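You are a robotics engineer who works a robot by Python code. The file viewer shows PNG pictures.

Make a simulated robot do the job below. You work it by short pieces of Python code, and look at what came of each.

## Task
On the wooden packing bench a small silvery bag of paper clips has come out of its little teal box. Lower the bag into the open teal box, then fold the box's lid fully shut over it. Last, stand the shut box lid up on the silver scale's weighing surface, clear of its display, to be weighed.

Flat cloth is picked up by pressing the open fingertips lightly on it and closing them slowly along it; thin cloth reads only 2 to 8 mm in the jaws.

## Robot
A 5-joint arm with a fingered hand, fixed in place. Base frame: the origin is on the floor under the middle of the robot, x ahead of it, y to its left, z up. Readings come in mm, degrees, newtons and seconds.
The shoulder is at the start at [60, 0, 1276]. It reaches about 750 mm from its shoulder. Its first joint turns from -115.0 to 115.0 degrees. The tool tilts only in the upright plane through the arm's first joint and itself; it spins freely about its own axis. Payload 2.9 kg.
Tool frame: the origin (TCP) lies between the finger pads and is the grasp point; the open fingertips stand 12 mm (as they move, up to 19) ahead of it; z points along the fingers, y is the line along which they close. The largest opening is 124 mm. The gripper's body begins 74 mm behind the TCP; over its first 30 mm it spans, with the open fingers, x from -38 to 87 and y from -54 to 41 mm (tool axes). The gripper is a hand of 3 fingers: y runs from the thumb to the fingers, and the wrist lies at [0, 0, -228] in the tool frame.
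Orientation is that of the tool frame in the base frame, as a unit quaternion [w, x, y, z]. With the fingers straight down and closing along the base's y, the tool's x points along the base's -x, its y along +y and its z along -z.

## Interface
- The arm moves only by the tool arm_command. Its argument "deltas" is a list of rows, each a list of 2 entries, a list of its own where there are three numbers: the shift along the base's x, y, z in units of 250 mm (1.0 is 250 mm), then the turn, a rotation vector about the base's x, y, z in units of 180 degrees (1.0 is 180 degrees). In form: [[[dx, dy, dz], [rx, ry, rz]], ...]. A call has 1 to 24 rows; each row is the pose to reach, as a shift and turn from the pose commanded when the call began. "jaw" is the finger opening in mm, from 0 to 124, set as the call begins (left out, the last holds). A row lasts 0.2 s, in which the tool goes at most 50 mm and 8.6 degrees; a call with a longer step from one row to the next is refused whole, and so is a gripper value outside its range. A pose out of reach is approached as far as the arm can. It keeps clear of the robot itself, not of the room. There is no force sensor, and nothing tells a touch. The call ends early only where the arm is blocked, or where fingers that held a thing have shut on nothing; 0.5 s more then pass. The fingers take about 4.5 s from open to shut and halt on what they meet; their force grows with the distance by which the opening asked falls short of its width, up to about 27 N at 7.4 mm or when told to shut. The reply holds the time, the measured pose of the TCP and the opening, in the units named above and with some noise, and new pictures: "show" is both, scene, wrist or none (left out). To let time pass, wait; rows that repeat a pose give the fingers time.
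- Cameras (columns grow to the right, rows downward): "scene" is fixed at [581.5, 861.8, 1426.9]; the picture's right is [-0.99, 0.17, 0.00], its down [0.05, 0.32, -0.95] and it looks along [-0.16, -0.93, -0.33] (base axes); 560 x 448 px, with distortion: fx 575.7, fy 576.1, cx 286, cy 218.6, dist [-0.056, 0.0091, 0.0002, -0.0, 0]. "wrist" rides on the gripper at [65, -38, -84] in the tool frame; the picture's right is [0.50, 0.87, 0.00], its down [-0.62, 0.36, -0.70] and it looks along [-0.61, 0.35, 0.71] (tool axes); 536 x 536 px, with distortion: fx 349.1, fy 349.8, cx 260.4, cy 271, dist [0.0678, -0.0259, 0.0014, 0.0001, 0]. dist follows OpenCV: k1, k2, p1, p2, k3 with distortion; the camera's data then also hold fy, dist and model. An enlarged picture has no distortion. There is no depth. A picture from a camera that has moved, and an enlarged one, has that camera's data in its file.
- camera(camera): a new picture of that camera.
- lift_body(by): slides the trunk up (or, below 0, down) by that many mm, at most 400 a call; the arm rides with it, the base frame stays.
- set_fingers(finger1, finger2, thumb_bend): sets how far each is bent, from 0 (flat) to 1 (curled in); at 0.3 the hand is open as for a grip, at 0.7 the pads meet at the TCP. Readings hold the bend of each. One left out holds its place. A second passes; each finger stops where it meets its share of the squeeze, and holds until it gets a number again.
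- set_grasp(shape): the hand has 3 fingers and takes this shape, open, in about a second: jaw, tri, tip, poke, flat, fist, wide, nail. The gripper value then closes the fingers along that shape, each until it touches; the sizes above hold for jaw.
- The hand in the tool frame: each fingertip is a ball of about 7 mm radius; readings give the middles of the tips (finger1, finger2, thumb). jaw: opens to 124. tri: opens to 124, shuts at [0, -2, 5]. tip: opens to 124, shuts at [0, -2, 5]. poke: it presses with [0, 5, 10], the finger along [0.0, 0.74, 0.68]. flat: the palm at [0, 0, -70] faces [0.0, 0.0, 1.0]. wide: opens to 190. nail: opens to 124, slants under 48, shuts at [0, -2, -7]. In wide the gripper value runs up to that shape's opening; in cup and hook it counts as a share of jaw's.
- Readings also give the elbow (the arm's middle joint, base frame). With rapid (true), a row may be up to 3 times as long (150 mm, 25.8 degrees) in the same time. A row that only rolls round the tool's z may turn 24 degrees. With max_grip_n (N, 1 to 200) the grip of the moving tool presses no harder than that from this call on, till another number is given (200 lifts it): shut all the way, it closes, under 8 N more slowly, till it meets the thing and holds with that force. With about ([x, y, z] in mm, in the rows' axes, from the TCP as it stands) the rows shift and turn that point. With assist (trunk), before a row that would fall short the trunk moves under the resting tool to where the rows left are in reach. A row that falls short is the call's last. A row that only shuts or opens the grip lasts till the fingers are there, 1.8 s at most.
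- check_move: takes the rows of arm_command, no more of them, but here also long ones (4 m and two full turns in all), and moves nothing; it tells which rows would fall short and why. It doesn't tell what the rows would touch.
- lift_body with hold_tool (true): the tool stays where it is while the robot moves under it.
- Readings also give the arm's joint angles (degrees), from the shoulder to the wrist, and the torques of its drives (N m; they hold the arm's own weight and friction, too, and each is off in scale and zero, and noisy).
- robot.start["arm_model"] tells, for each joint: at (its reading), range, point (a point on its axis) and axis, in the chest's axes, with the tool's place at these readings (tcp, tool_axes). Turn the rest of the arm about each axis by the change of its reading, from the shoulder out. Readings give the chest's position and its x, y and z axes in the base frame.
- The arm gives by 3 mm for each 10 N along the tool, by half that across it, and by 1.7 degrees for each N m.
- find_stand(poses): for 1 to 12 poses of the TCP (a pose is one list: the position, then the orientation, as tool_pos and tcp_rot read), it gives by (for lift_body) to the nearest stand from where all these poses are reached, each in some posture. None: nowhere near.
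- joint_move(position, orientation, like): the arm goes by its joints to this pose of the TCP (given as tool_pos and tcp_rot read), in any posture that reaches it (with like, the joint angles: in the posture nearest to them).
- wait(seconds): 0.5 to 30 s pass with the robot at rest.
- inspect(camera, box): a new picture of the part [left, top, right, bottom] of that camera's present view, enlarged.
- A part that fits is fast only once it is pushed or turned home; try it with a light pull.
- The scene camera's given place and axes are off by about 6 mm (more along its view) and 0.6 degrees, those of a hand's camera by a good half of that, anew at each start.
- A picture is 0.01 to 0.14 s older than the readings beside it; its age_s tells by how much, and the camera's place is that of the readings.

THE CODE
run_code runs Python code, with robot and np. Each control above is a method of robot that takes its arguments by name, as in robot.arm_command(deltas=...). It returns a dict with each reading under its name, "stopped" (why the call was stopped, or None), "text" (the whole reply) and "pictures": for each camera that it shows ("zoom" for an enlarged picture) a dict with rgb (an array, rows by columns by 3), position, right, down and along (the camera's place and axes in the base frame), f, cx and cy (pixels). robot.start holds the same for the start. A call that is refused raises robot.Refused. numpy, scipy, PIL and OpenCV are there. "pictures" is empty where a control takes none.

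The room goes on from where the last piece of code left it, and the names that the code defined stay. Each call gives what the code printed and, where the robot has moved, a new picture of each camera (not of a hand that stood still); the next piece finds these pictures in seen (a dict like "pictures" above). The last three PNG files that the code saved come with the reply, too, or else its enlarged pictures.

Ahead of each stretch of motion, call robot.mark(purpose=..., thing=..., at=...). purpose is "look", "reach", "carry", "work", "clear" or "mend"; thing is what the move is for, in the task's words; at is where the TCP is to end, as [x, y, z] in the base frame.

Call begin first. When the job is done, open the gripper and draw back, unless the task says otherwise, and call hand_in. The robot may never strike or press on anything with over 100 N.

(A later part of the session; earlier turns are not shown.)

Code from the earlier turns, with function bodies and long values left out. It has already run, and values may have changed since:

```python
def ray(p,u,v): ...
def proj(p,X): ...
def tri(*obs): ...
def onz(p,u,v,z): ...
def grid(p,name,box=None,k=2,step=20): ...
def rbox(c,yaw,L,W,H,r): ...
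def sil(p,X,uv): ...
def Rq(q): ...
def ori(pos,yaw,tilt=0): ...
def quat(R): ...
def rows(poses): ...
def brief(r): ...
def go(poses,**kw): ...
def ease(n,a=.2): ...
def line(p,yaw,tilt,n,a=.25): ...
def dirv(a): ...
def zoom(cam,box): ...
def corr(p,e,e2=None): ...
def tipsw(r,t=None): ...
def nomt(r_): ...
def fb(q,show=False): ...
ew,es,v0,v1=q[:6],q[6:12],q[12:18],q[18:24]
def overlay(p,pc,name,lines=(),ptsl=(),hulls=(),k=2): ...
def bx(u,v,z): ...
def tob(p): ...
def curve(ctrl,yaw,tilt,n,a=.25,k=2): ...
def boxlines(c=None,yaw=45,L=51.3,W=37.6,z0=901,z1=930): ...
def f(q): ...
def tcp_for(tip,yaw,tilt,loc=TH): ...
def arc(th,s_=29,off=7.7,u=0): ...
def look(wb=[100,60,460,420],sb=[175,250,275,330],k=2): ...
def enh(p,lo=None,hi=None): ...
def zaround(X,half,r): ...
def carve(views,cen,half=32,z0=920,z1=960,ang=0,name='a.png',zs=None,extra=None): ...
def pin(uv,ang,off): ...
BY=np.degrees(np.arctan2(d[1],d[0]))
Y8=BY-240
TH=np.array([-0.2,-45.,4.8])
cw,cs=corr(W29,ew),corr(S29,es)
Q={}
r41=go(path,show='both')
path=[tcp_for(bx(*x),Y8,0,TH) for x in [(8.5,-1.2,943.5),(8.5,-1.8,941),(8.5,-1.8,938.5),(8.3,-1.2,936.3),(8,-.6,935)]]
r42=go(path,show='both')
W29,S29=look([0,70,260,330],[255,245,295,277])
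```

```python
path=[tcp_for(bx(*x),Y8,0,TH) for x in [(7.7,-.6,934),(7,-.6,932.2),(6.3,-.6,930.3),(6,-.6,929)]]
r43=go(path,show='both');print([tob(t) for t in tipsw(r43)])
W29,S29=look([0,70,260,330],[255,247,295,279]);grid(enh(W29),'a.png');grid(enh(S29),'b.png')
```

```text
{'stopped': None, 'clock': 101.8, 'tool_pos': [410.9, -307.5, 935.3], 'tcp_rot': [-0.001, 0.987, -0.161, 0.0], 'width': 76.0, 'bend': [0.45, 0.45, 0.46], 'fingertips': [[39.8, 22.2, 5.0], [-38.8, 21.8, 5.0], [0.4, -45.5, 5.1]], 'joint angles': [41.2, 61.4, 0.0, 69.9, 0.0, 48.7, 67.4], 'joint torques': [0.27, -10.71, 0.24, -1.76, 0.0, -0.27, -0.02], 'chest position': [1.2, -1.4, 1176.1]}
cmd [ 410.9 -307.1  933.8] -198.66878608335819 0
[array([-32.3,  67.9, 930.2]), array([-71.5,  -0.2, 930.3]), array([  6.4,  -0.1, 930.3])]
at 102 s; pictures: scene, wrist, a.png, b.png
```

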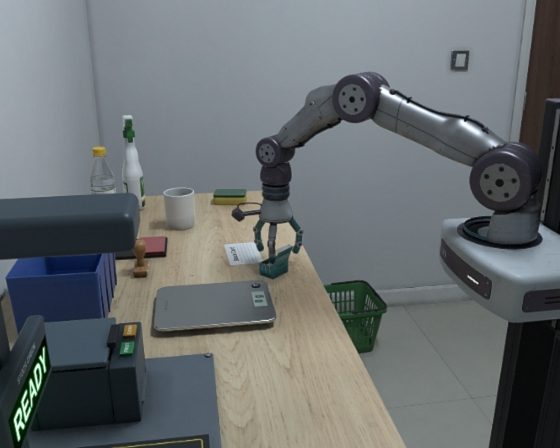

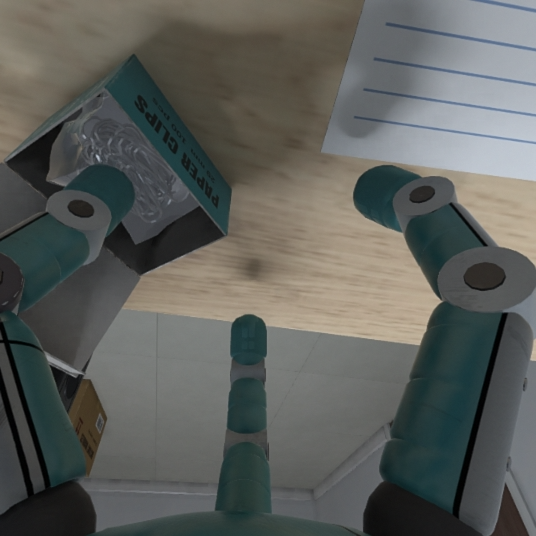

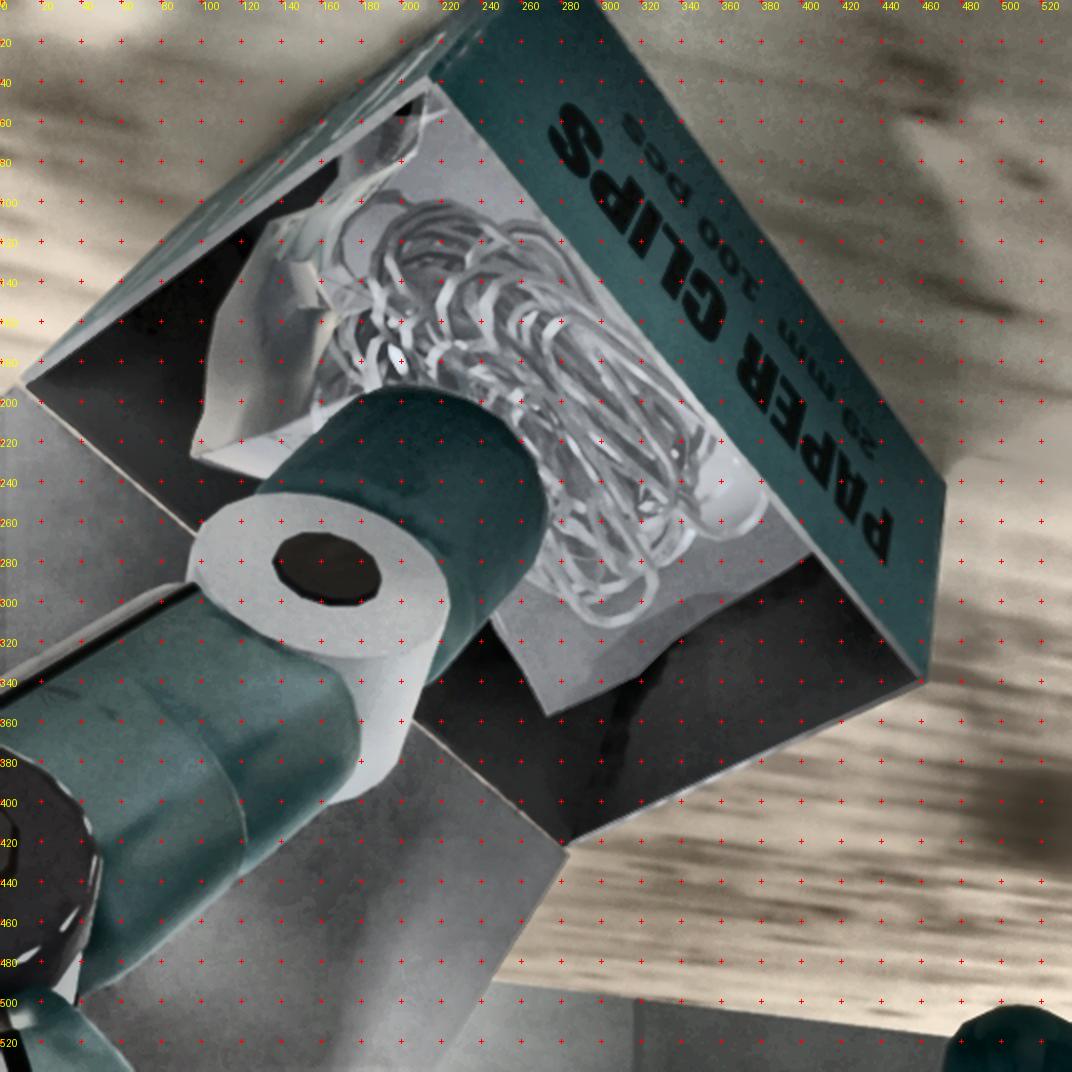

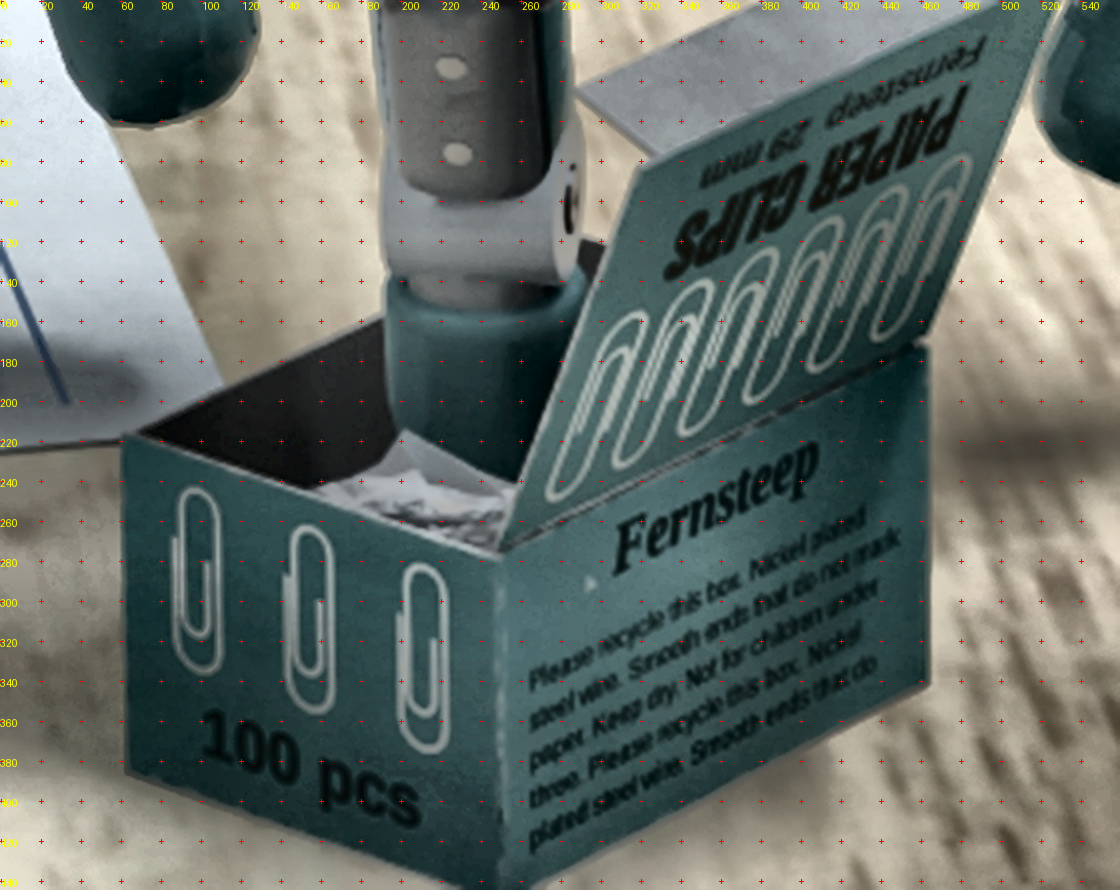

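```python
Wp=corr(W29,ew)
r44=go(line(tcp_for(bx(10,-6,957),Y8,0,TH)[0],Y8,0,5,.4),show='both');print([tob(t) for t in tipsw(r44)])
```

```text
{'stopped': None, 'clock': 103.1, 'tool_pos': [410.9, -301.5, 962.8], 'tcp_rot': [-0.001, 0.987, -0.161, 0.0], 'width': 76.0, 'bend': [0.45, 0.45, 0.46], 'fingertips': [[39.8, 22.2, 5.0], [-38.8, 21.8, 5.0], [0.4, -45.5, 5.1]], 'joint angles': [40.7, 57.1, 0.0, 71.9, 0.0, 50.9, 67.8], 'joint torques': [0.5, -10.24, 0.18, -2.33, 0.01, -0.08, -0.02], 'chest position': [1.2, -1.3, 1176.1]}
cmd [ 410.3 -300.4  961.8] -198.66878608335819 0.0
[array([-28.4,  63.4, 957.7]), array([-67.5,  -4.7, 957.8]), array([ 10.4,  -4.6, 957.8])]
at 103 s; pictures: scene, wrist
```

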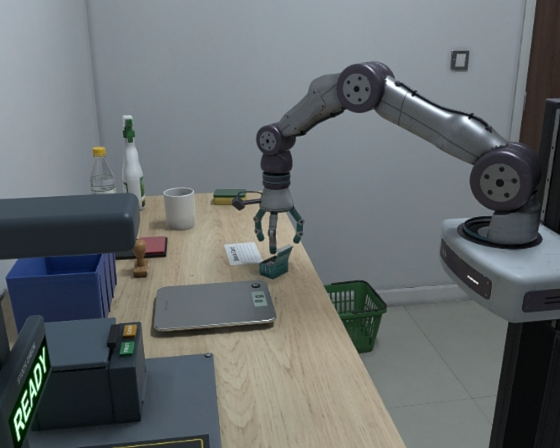

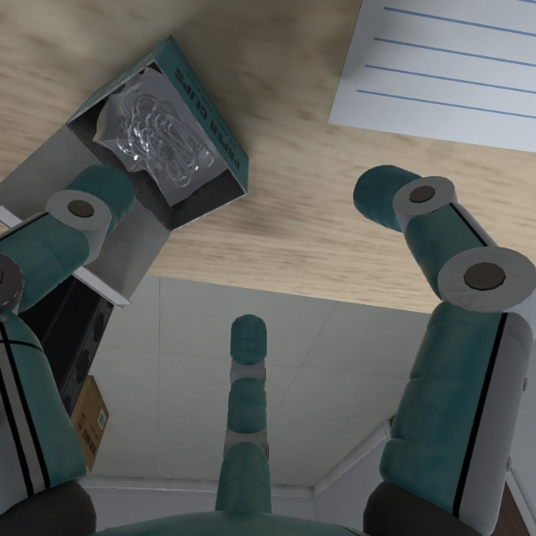

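```python
W29,S29=look([30,40,260,270],[255,247,295,279]);grid(enh(W29),'a.png');grid(enh(S29),'b.png')
```

```text
at 104 s; pictures: a.png, b.png
```

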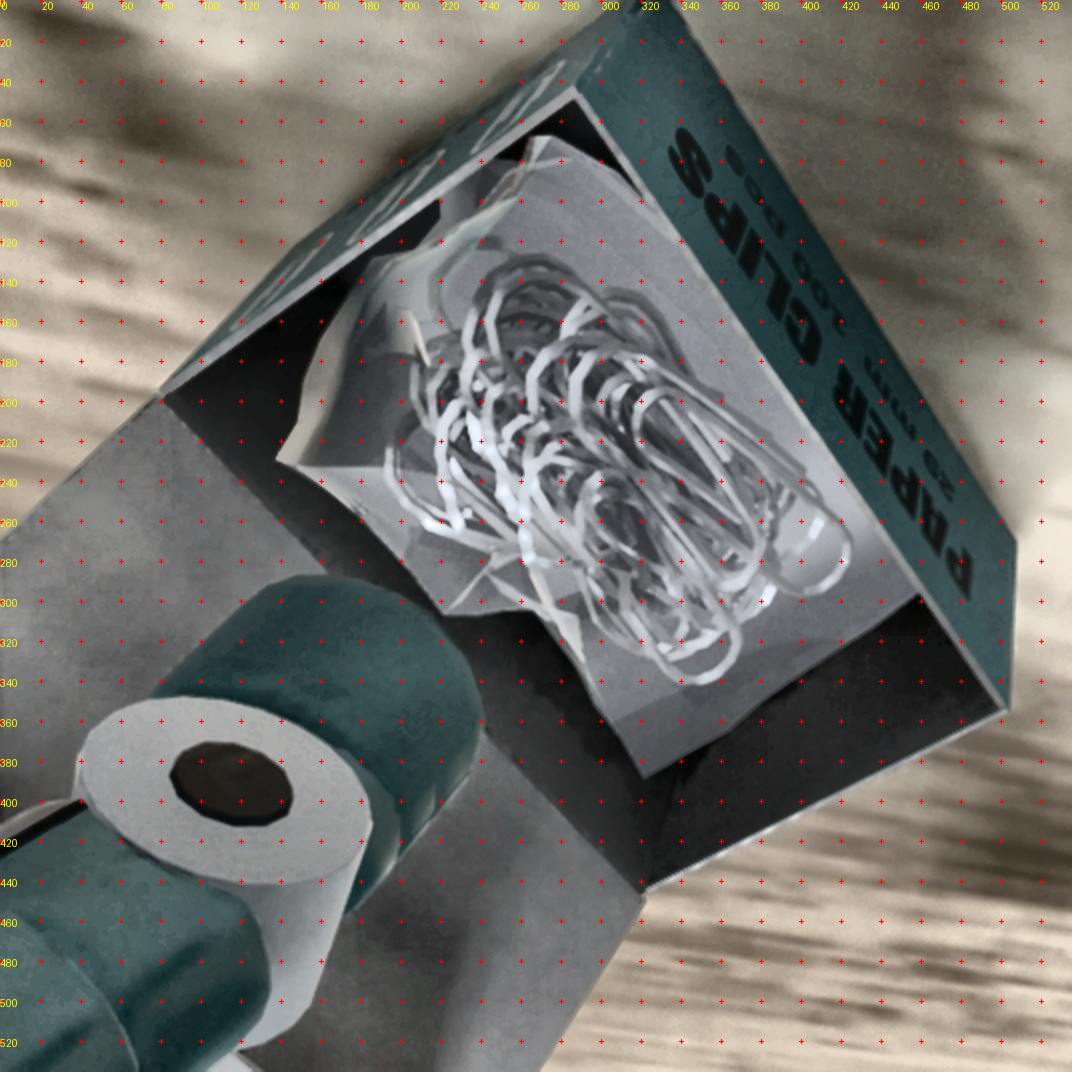

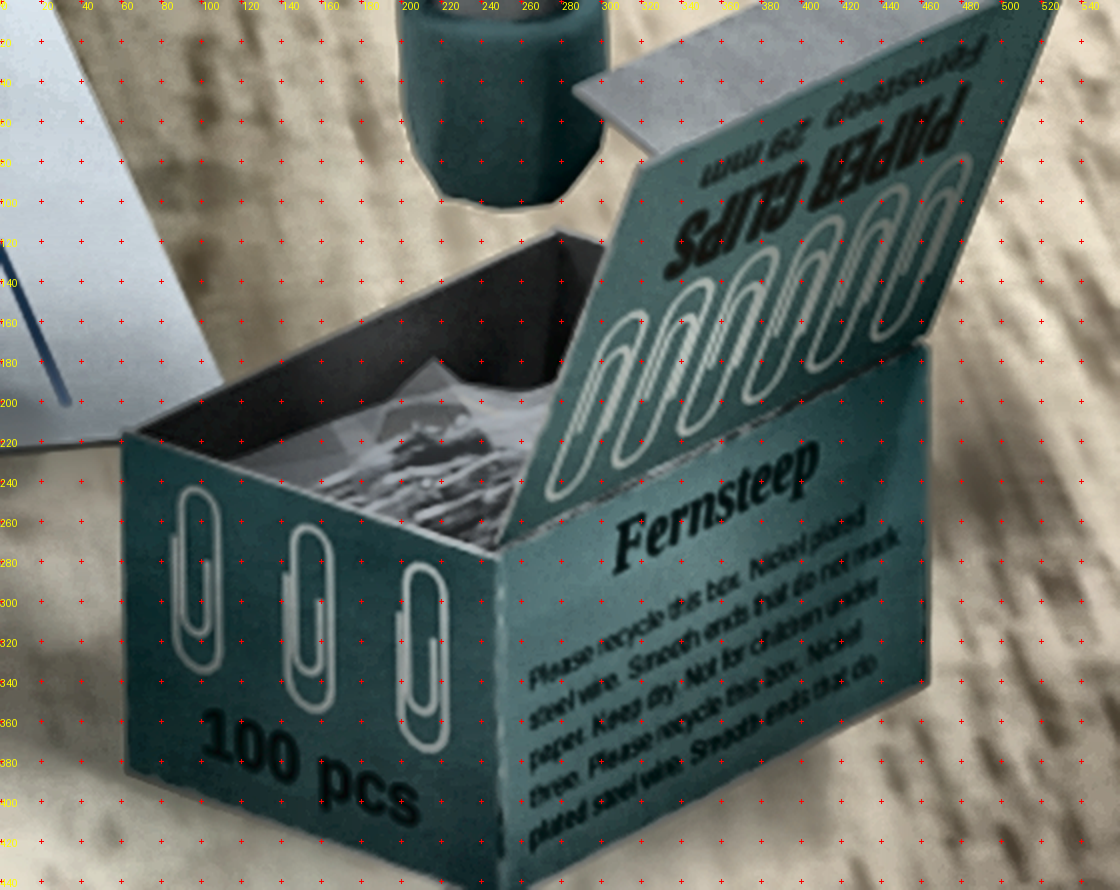

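```python
cw,cs=corr(W29,ew),corr(S29,es)
for n_,a,c in [('A',(286,41),(60,215)),('C',(322,448),(464,172)),('D',(505,355),(277,113)),('B',(78,196),(248,279))]:
    x,e=tri((cw,*a),(cs,*c));print(n_,tob(x),e)
for z in (926,928,930,932,934,936,938): x=onz(cs,217,178,z);print(tob(x),proj(cw,x).round())
for z in (914,918,922,926): x=onz(cw,275,67,z);print('corner',tob(x),proj(cs,x).round())
for z in (922,926,930,934): x=onz(cw,321,388,z);print('peak',tob(x))
W30=zoom('wrist',[80,100,180,200]);c=corr(W30,ew)
overlay(enh(W30),c,'a.png',ptsl=[onz(cs,217,178,z) for z in (926,928,930,932,934,936,938)])
```

```text
A [ 25.   19.4 929.6] [0.8, 0.8]
C [-26.7 -18.2 929.9] [0.7, 0.7]
D [-26.5  19.7 929.7] [0.7, 0.7]
B [ 24.8 -18.5 929.8] [0.9, 0.9]
[ -6.3  15.6 926. ] [[413. 247.]]
[ -2.8  12.6 928. ] [[381. 243.]]
[  0.6   9.6 930. ] [[348. 239.]]
[  4.1   6.5 932. ] [[313. 235.]]
[  7.5   3.6 934. ] [[277. 231.]]
[ 11.1   0.6 936. ] [[239. 226.]]
[ 14.5  -2.4 938. ] [[200. 222.]]
corner [ 21.2   9.7 914. ] [[131. 315.]]
corner [ 21.7  11.2 918. ] [[121. 290.]]
corner [ 22.1  12.8 922. ] [[111. 264.]]
corner [ 22.5  14.3 926. ] [[102. 238.]]
peak [-21.  -15.4 922. ]
peak [-19.3 -13.  926. ]
peak [-17.5 -10.6 930. ]
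peak [-15.6  -8.1 934. ]
at 104 s; pictures: a.png
```

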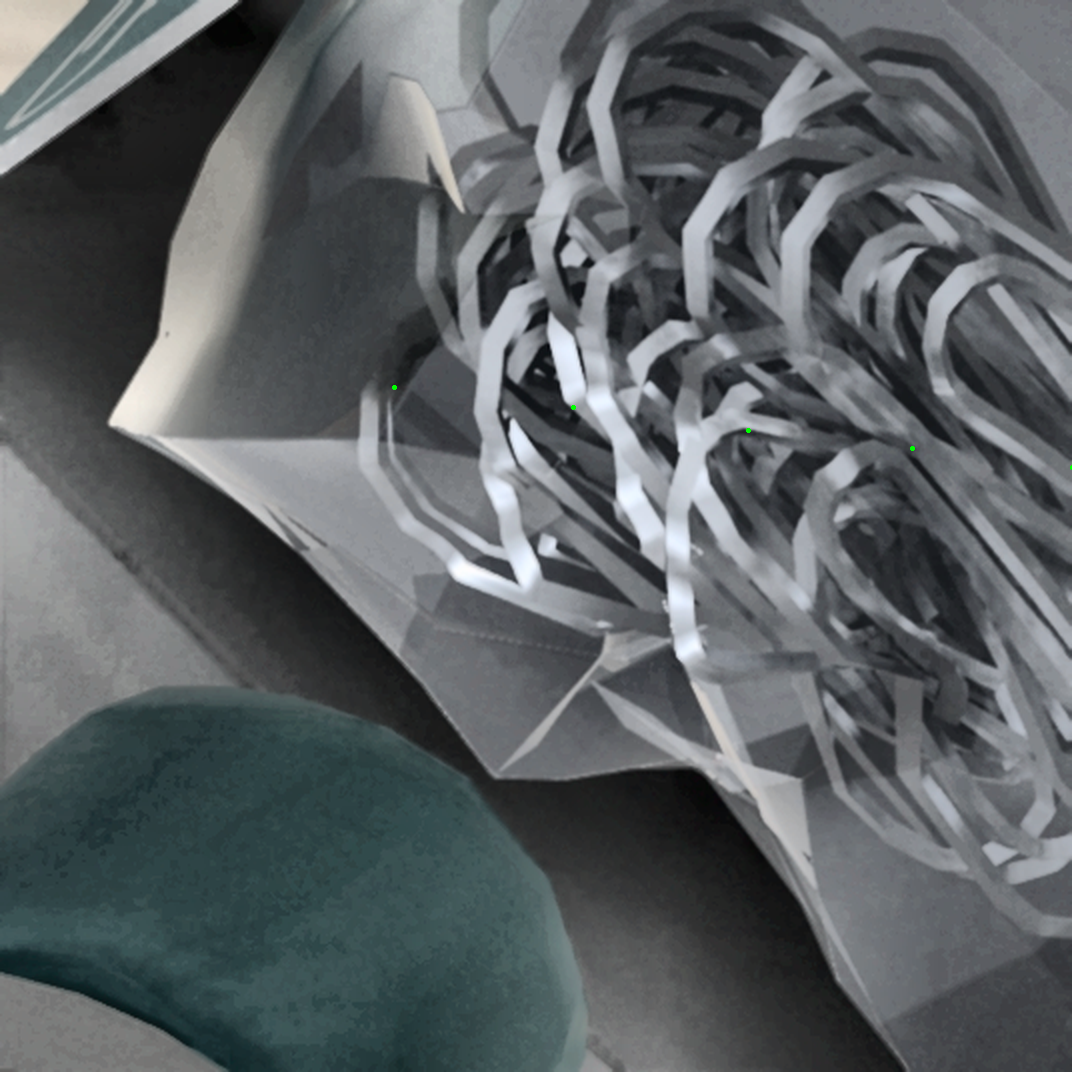

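```python
path=[tcp_for(bx(*x),Y8,0,TH) for x in [(11,-4.5,955),(12.7,-2.3,951),(13.5,-1.7,946),(13.5,-2.2,942),(13.2,-3.5,938.5),(12.8,-5,935.5),(12.3,-6,933),(12,-6.5,931.8)]]
robot.mark(purpose='mend',thing='bag of paper clips',at=path[-1][0].tolist())
r45=go(path,show='both');print([tob(t) for t in tipsw(r45)])
W29,S29=look([0,60,260,320],[255,247,297,281]);grid(enh(W29),'a.png');grid(enh(S29),'b.png')
```

```text
{'stopped': None, 'clock': 106.0, 'tool_pos': [412.8, -299.0, 936.5], 'tcp_rot': [-0.001, 0.987, -0.161, 0.0], 'width': 76.0, 'bend': [0.45, 0.45, 0.46], 'fingertips': [[39.8, 22.2, 5.0], [-38.8, 21.8, 5.0], [0.4, -45.5, 5.1]], 'joint angles': [40.4, 60.2, 0.0, 72.0, 0.0, 47.7, 68.1], 'joint torques': [0.57, -10.35, 0.24, -1.75, 0.01, -0.22, -0.06], 'chest position': [1.2, -1.4, 1176.1]}
cmd [ 411.5 -298.7  936.6] -198.66878608335819 0
[array([-25.3,  62.8, 931.4]), array([-64.4,  -5.4, 931.5]), array([ 13.5,  -5.2, 931.5])]
at 106 s; pictures: scene, wrist, a.png, b.png
```

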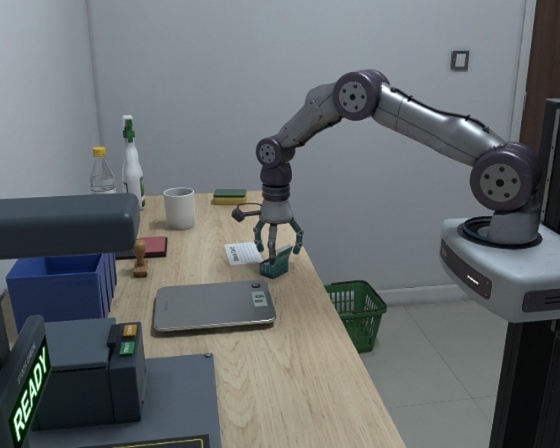

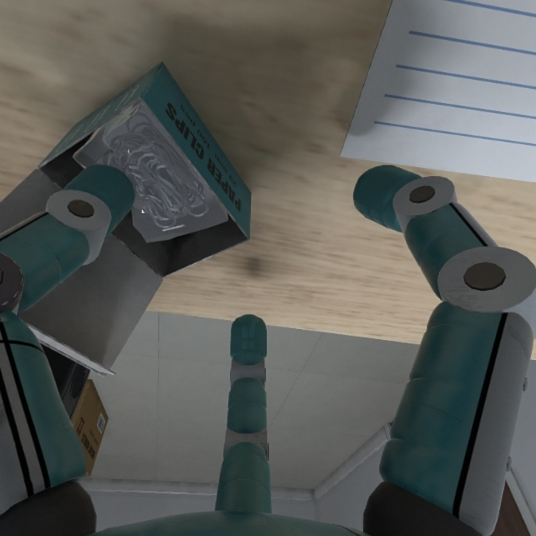

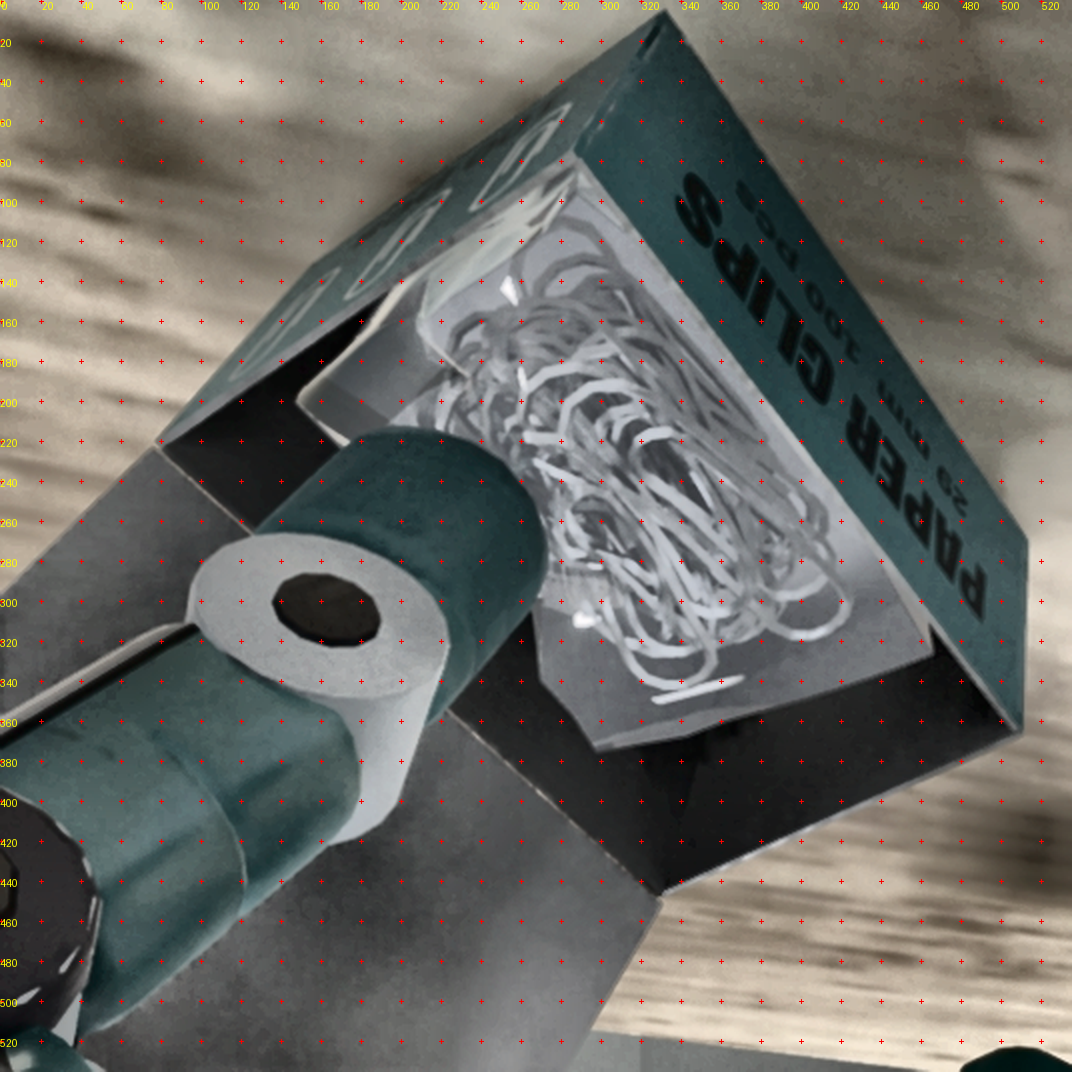

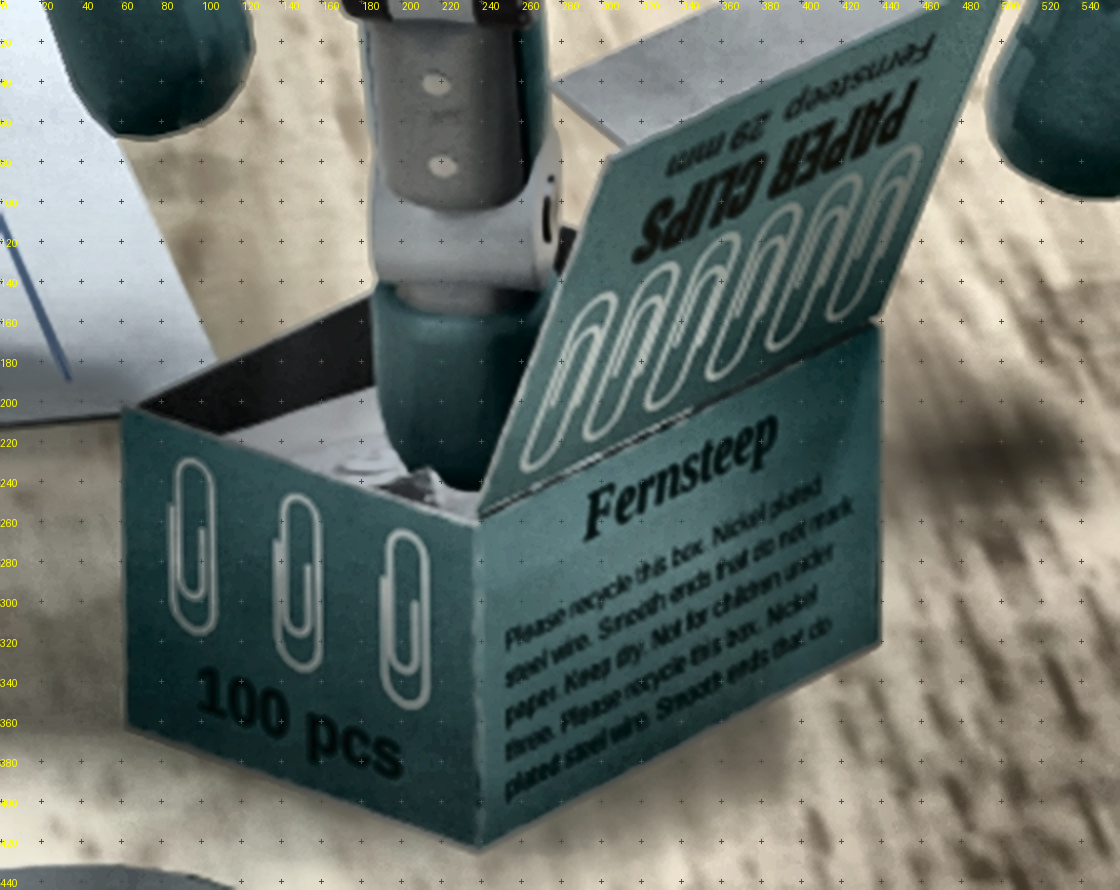

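```python
Wp=corr(W29,ew)
path=[tcp_for(bx(*x),Y8,0,TH) for x in [(11.5,-7.2,930.3),(11,-7.8,928.5),(10.7,-8,927.6),(10.7,-8,928.2),(11,-7.5,931),(12,-7,937),(14,-7,945),(16,-7,951),(17,-7,953)]]
r46=go(path,show='both');print([tob(t) for t in tipsw(r46)])
```

```text
{'stopped': None, 'clock': 108.4, 'tool_pos': [414.4, -295.3, 957.8], 'tcp_rot': [-0.001, 0.987, -0.161, 0.0], 'width': 76.0, 'bend': [0.45, 0.45, 0.46], 'fingertips': [[39.8, 22.2, 5.0], [-38.8, 21.8, 5.0], [0.4, -45.5, 5.1]], 'joint angles': [39.7, 57.5, 0.0, 72.3, 0.0, 50.2, 68.8], 'joint torques': [0.1, -10.89, 0.22, -1.82, 0.01, -0.09, -0.01], 'chest position': [1.2, -1.4, 1176.1]}
cmd [ 414.9 -295.   957.8] -198.66878608335819 0
[array([-21.7,  61.1, 952.7]), array([-60.8,  -7.1, 952.8]), array([ 17.1,  -7. , 952.8])]
at 108 s; pictures: scene, wrist
```

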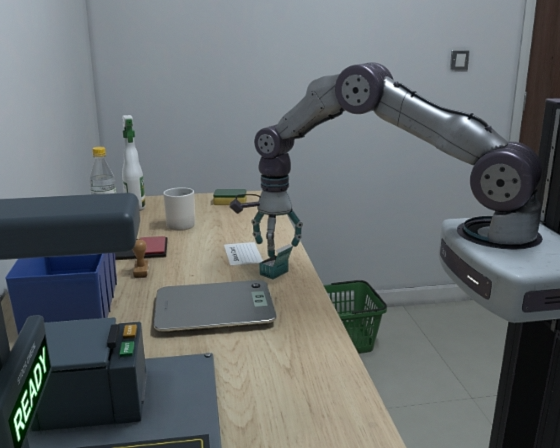

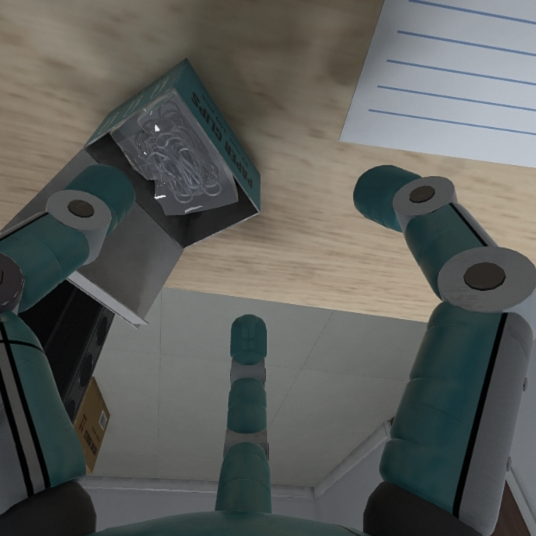

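```python
W29,S29=look([50,40,290,280],[255,247,297,281]);grid(enh(W29),'a.png');grid(enh(S29),'b.png')
```

```text
at 109 s; pictures: a.png, b.png
```

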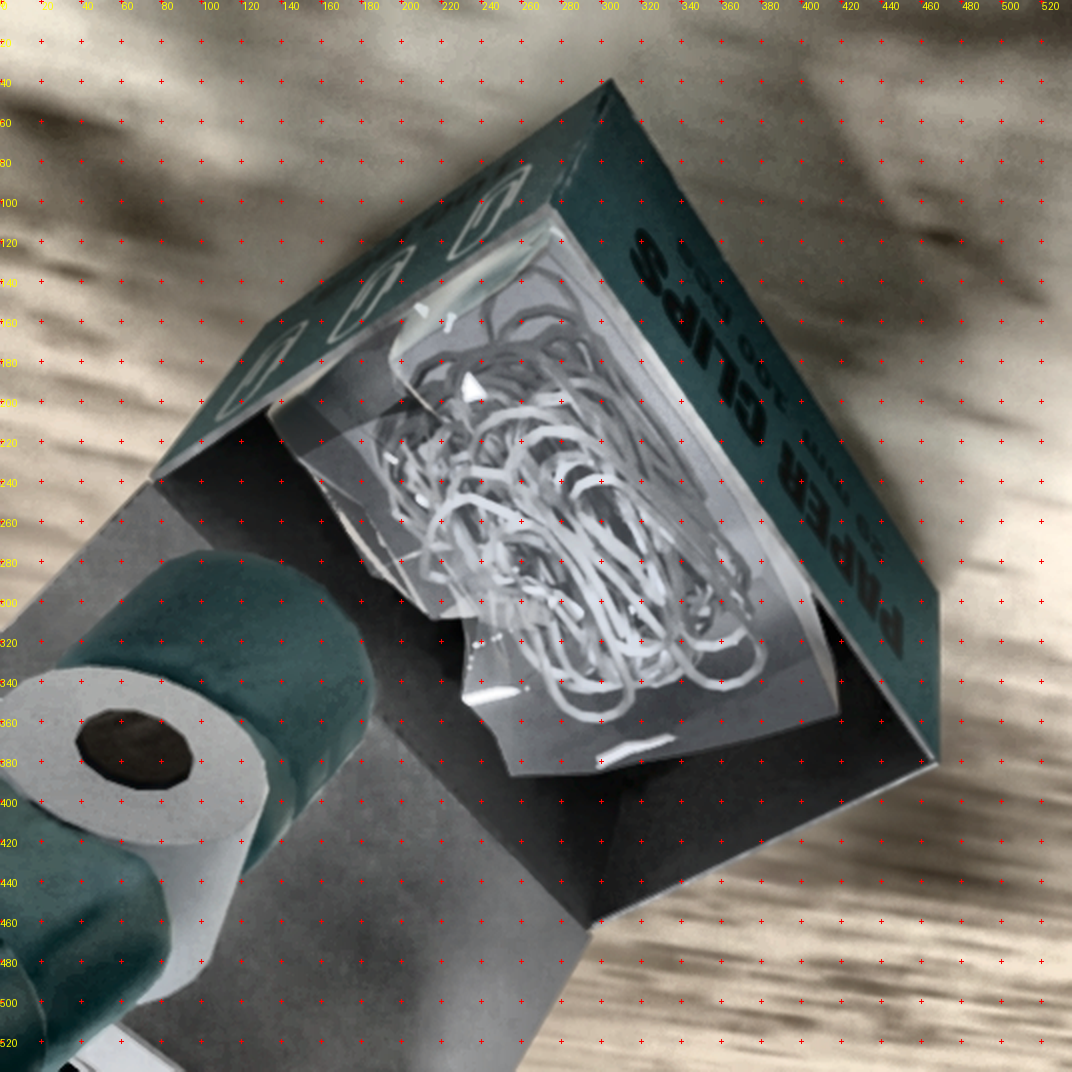

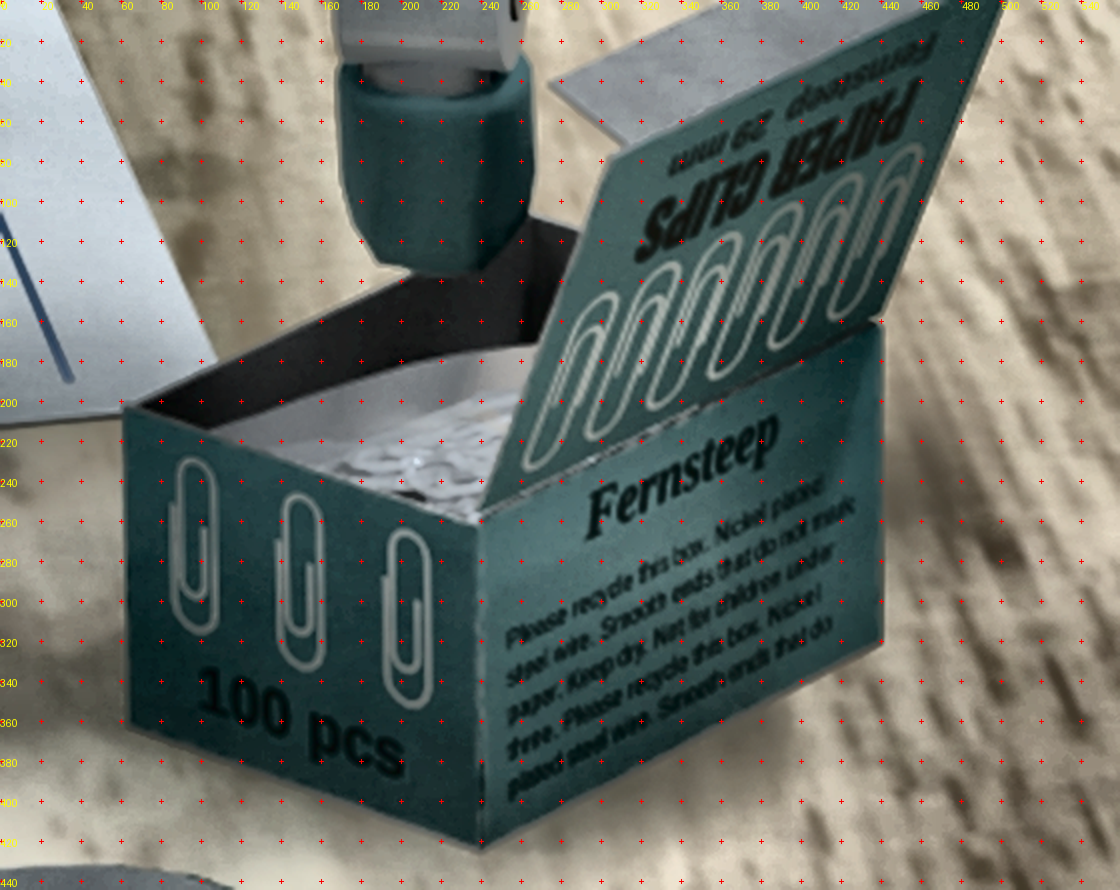

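```python
cw,cs=corr(W29,ew),corr(S29,es)
for uv in [(255,386),(418,355),(133,205),(230,349)]: print(uv,[tob(onz(cw,*uv,z)).tolist() for z in (918,924,930)])
for uv in [(100,214),(190,183),(250,172)]: print('S',uv,[tob(onz(cs,*uv,z)).tolist() for z in (921,923,925)])
Wp=cw
T_=lambda *x: tcp_for(bx(*x),Y8,0,TH)[0]
path=curve([T_(12,-5,986),T_(1,-52,986),T_(-1,-43,956)],Y8,0,11,.3)
print([tob(p+ori(p,y,t).apply(TH)).round().tolist() for p,y,t in path])
robot.mark(purpose='reach',thing="box's lid",at=path[-1][0].tolist())
r47=go(path,show='both');print([tob(t) for t in tipsw(r47)])
W31,S31=look([60,0,340,280],[255,235,315,283]);grid(enh(W31),'a.png');overlay(S31,corr(S31,es),'b.png',lines=boxlines(yaw=BY)[1:2])
```

```text
(255, 386) [[-15.5, -20.5, 918.0], [-12.7, -16.8, 924.0], [-9.8, -12.9, 930.0]]
(418, 355) [[-25.0, 10.1, 918.0], [-21.7, 12.4, 924.0], [-18.4, 14.9, 930.0]]
(133, 205) [[21.3, -14.3, 918.0], [22.4, -10.8, 924.0], [23.4, -7.2, 930.0]]
(230, 349) [[-6.8, -19.0, 918.0], [-4.5, -15.4, 924.0], [-2.1, -11.6, 930.0]]
S (100, 214) [[10.9, 24.4, 921.0], [14.3, 21.3, 923.0], [17.6, 18.3, 925.0]]
S (190, 183) [[-8.1, 21.1, 921.0], [-4.7, 18.1, 923.0], [-1.3, 15.1, 925.0]]
S (250, 172) [[-17.9, 16.3, 921.0], [-14.5, 13.3, 923.0], [-11.0, 10.3, 925.0]]
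[[17.0, -7.0, 955.0], [16.0, -7.0, 960.0], [14.0, -8.0, 968.0], [12.0, -12.0, 978.0], [8.0, -21.0, 985.0], [6.0, -32.0, 986.0], [3.0, -42.0, 982.0], [0.0, -46.0, 971.0], [-0.0, -45.0, 963.0], [-1.0, -44.0, 958.0], [-1.0, -43.0, 956.0]]
{'stopped': None, 'clock': 111.2, 'tool_pos': [377.2, -281.2, 960.2], 'tcp_rot': [-0.001, 0.987, -0.162, 0.0], 'width': 76.0, 'bend': [0.45, 0.45, 0.46], 'fingertips': [[39.8, 22.2, 5.0], [-38.8, 21.8, 5.0], [0.4, -45.5, 5.1]], 'joint angles': [41.4, 50.6, 0.0, 87.8, 0.0, 41.6, 67.1], 'joint torques': [-0.11, -9.52, 0.14, -2.04, 0.01, -0.17, 0.01], 'chest position': [1.0, -1.3, 1176.1]}
cmd [ 377.6 -279.9  960.8] -198.66878608335819 0.0
[array([-40.4,  25.9, 955.1]), array([-79.4, -42.3, 955.2]), array([ -1.5, -42. , 955.2])]
at 111 s; pictures: scene, wrist, a.png, b.png
```

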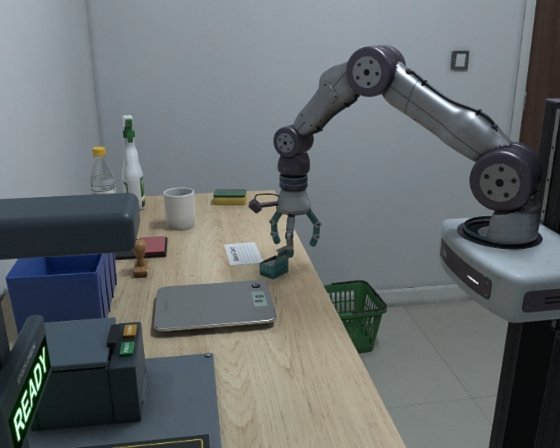

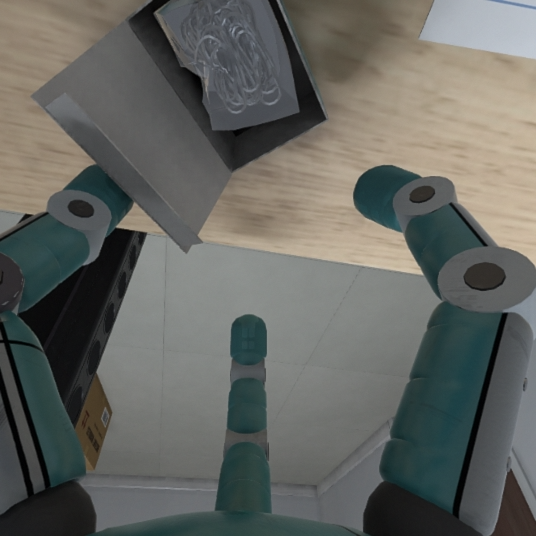

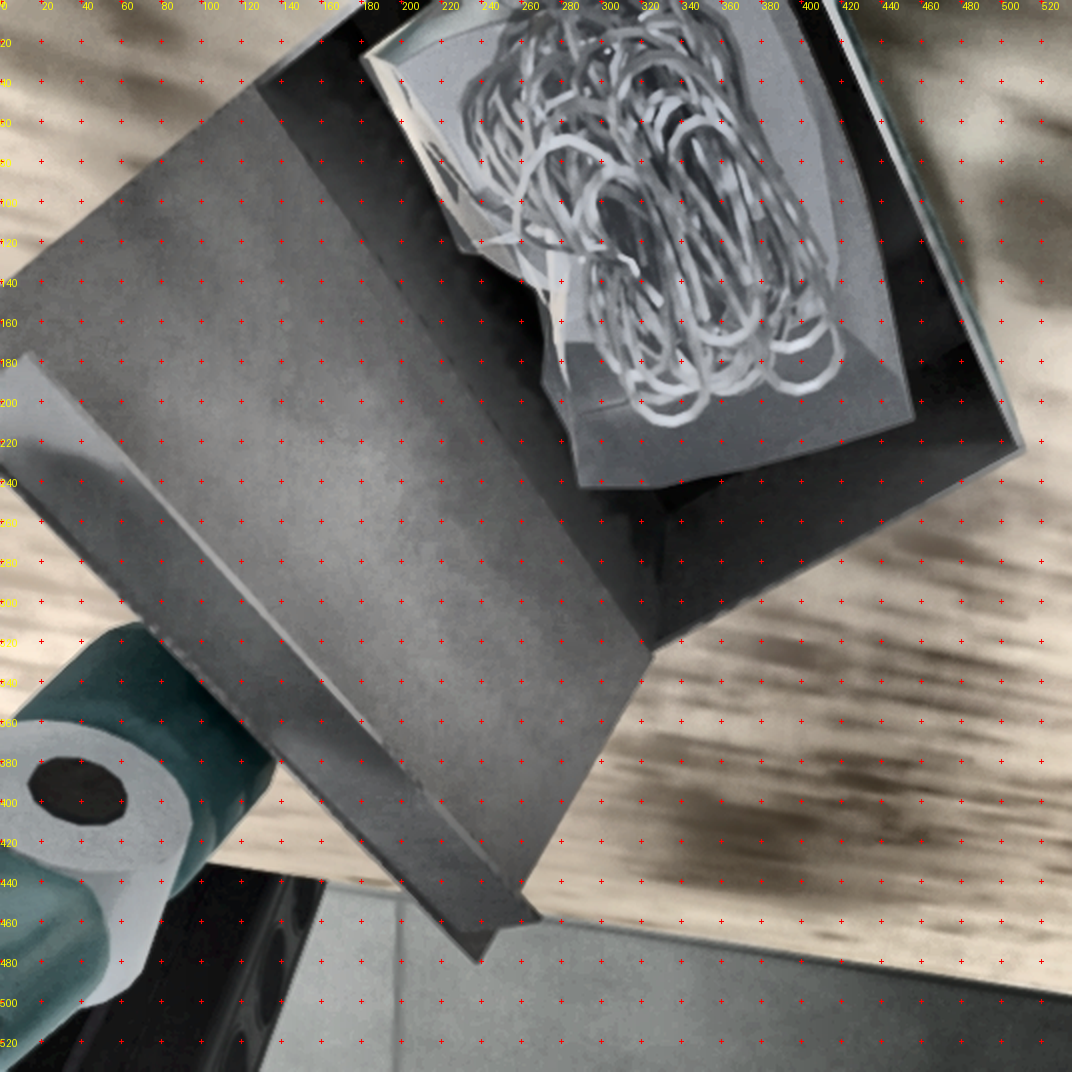

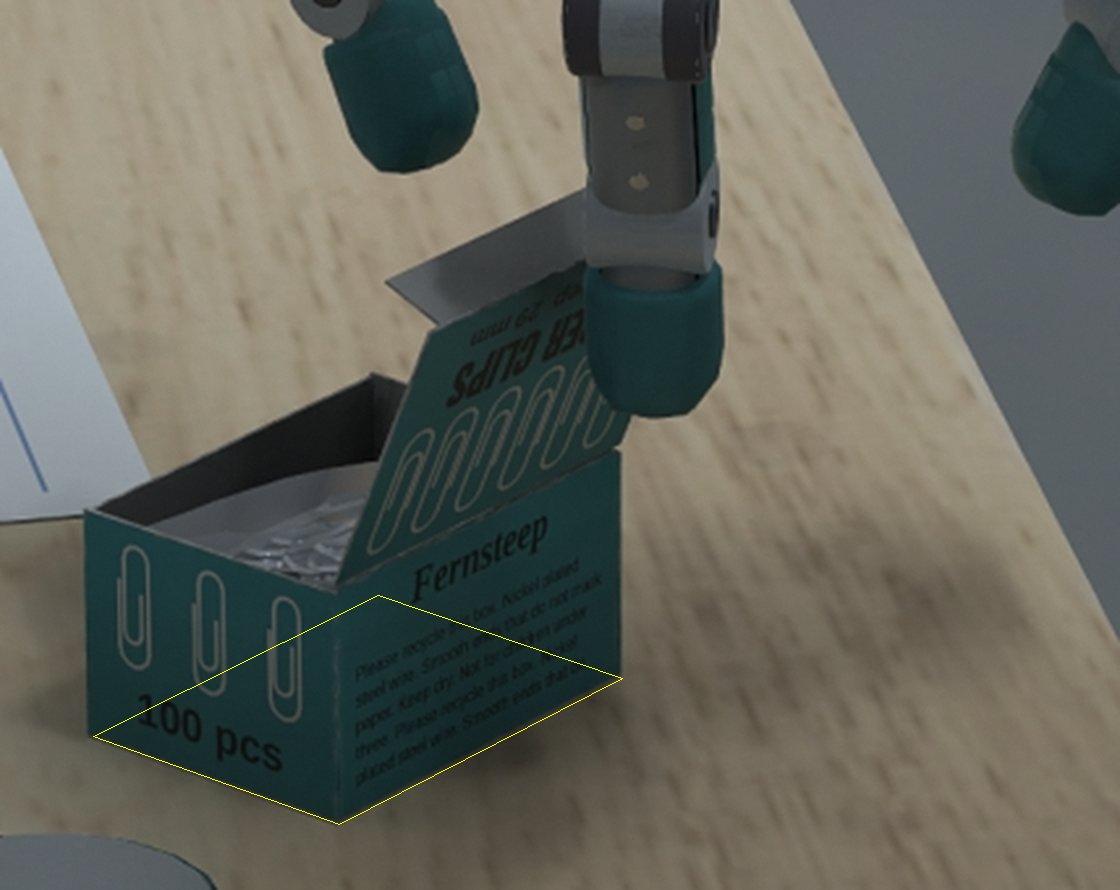

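```python
cw=corr(W31,ew);hs=[]
for n_,a,b in [('D',(512,224),(469,381)),('C',(326,325),(295,464)),('B',(127,41),(74,239)),('peak',(289,243),(255,386)),('front-U',(456,208),(418,355)),('+U-V',(180,27),(133,205)),('p6',(270,189),(230,349)),('m',(230,125),(217,308))]:
    x,e=tri((cw,*a),(Wp,*b));print(n_,tob(x),e);hs.append(x[2])
if max(hs[3:])<np.mean(hs[:3])-.5:
    path=[tcp_for(bx(-1,-40,955.5),Y8,0,TH)]+[tcp_for(arc(t,s_,u=-1),Y8,0,TH) for t,s_ in [(109,29),(100,29),(90,29),(80,29),(70,29),(60,29),(50,29),(40,29),(31,29),(23,29),(17,28.7),(13,28.4),(11,28.2)]]
    robot.mark(purpose='work',thing="box's lid",at=tcp_for(arc(0,27,6,-1),Y8,0,TH)[0].tolist())
    r48=go(path,show='both');print([tob(t) for t in tipsw(r48)])
    W31,S31=look([0,40,260,300],[250,245,300,285]);overlay(S31,corr(S31,es),'b.png',lines=boxlines(yaw=BY)[1:2])
```

```text
D [-26.5  19.8 930.7] [0.3, 0.3]
C [-26.1 -16.8 932. ] [0.1, 0.1]
B [ 24.3 -17.1 932.1] [0.2, 0.2]
peak [-12.5 -16.4 924.5] [0.0, 0.0]
front-U [-22.3  11.9 922.7] [0.0, 0.0]
+U-V [ 21.5 -13.4 919.5] [0.1, 0.1]
p6 [ -2.5 -12.6 928.5] [0.2, 0.2]
m [  6.1 -11.2 927.7] [2.6, 2.6]
{'stopped': None, 'clock': 114.4, 'tool_pos': [410.6, -318.1, 947.7], 'tcp_rot': [-0.001, 0.987, -0.161, 0.0], 'width': 76.0, 'bend': [0.45, 0.45, 0.46], 'fingertips': [[39.8, 22.2, 5.0], [-38.8, 21.8, 5.0], [0.4, -45.5, 5.1]], 'joint angles': [42.2, 61.2, 0.0, 66.4, 0.0, 52.4, 66.3], 'joint torques': [0.56, -11.11, 0.19, -1.89, 0.0, -0.23, -0.07], 'chest position': [1.2, -1.4, 1176.2]}
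cmd [ 410.9 -317.7  947.7] -198.66878608335819 0
[array([-39.6,  75.7, 942.6]), array([-78.7,   7.5, 942.7]), array([ -0.8,   7.6, 942.7])]
at 114 s; pictures: scene, wrist, a.png, b.png
```

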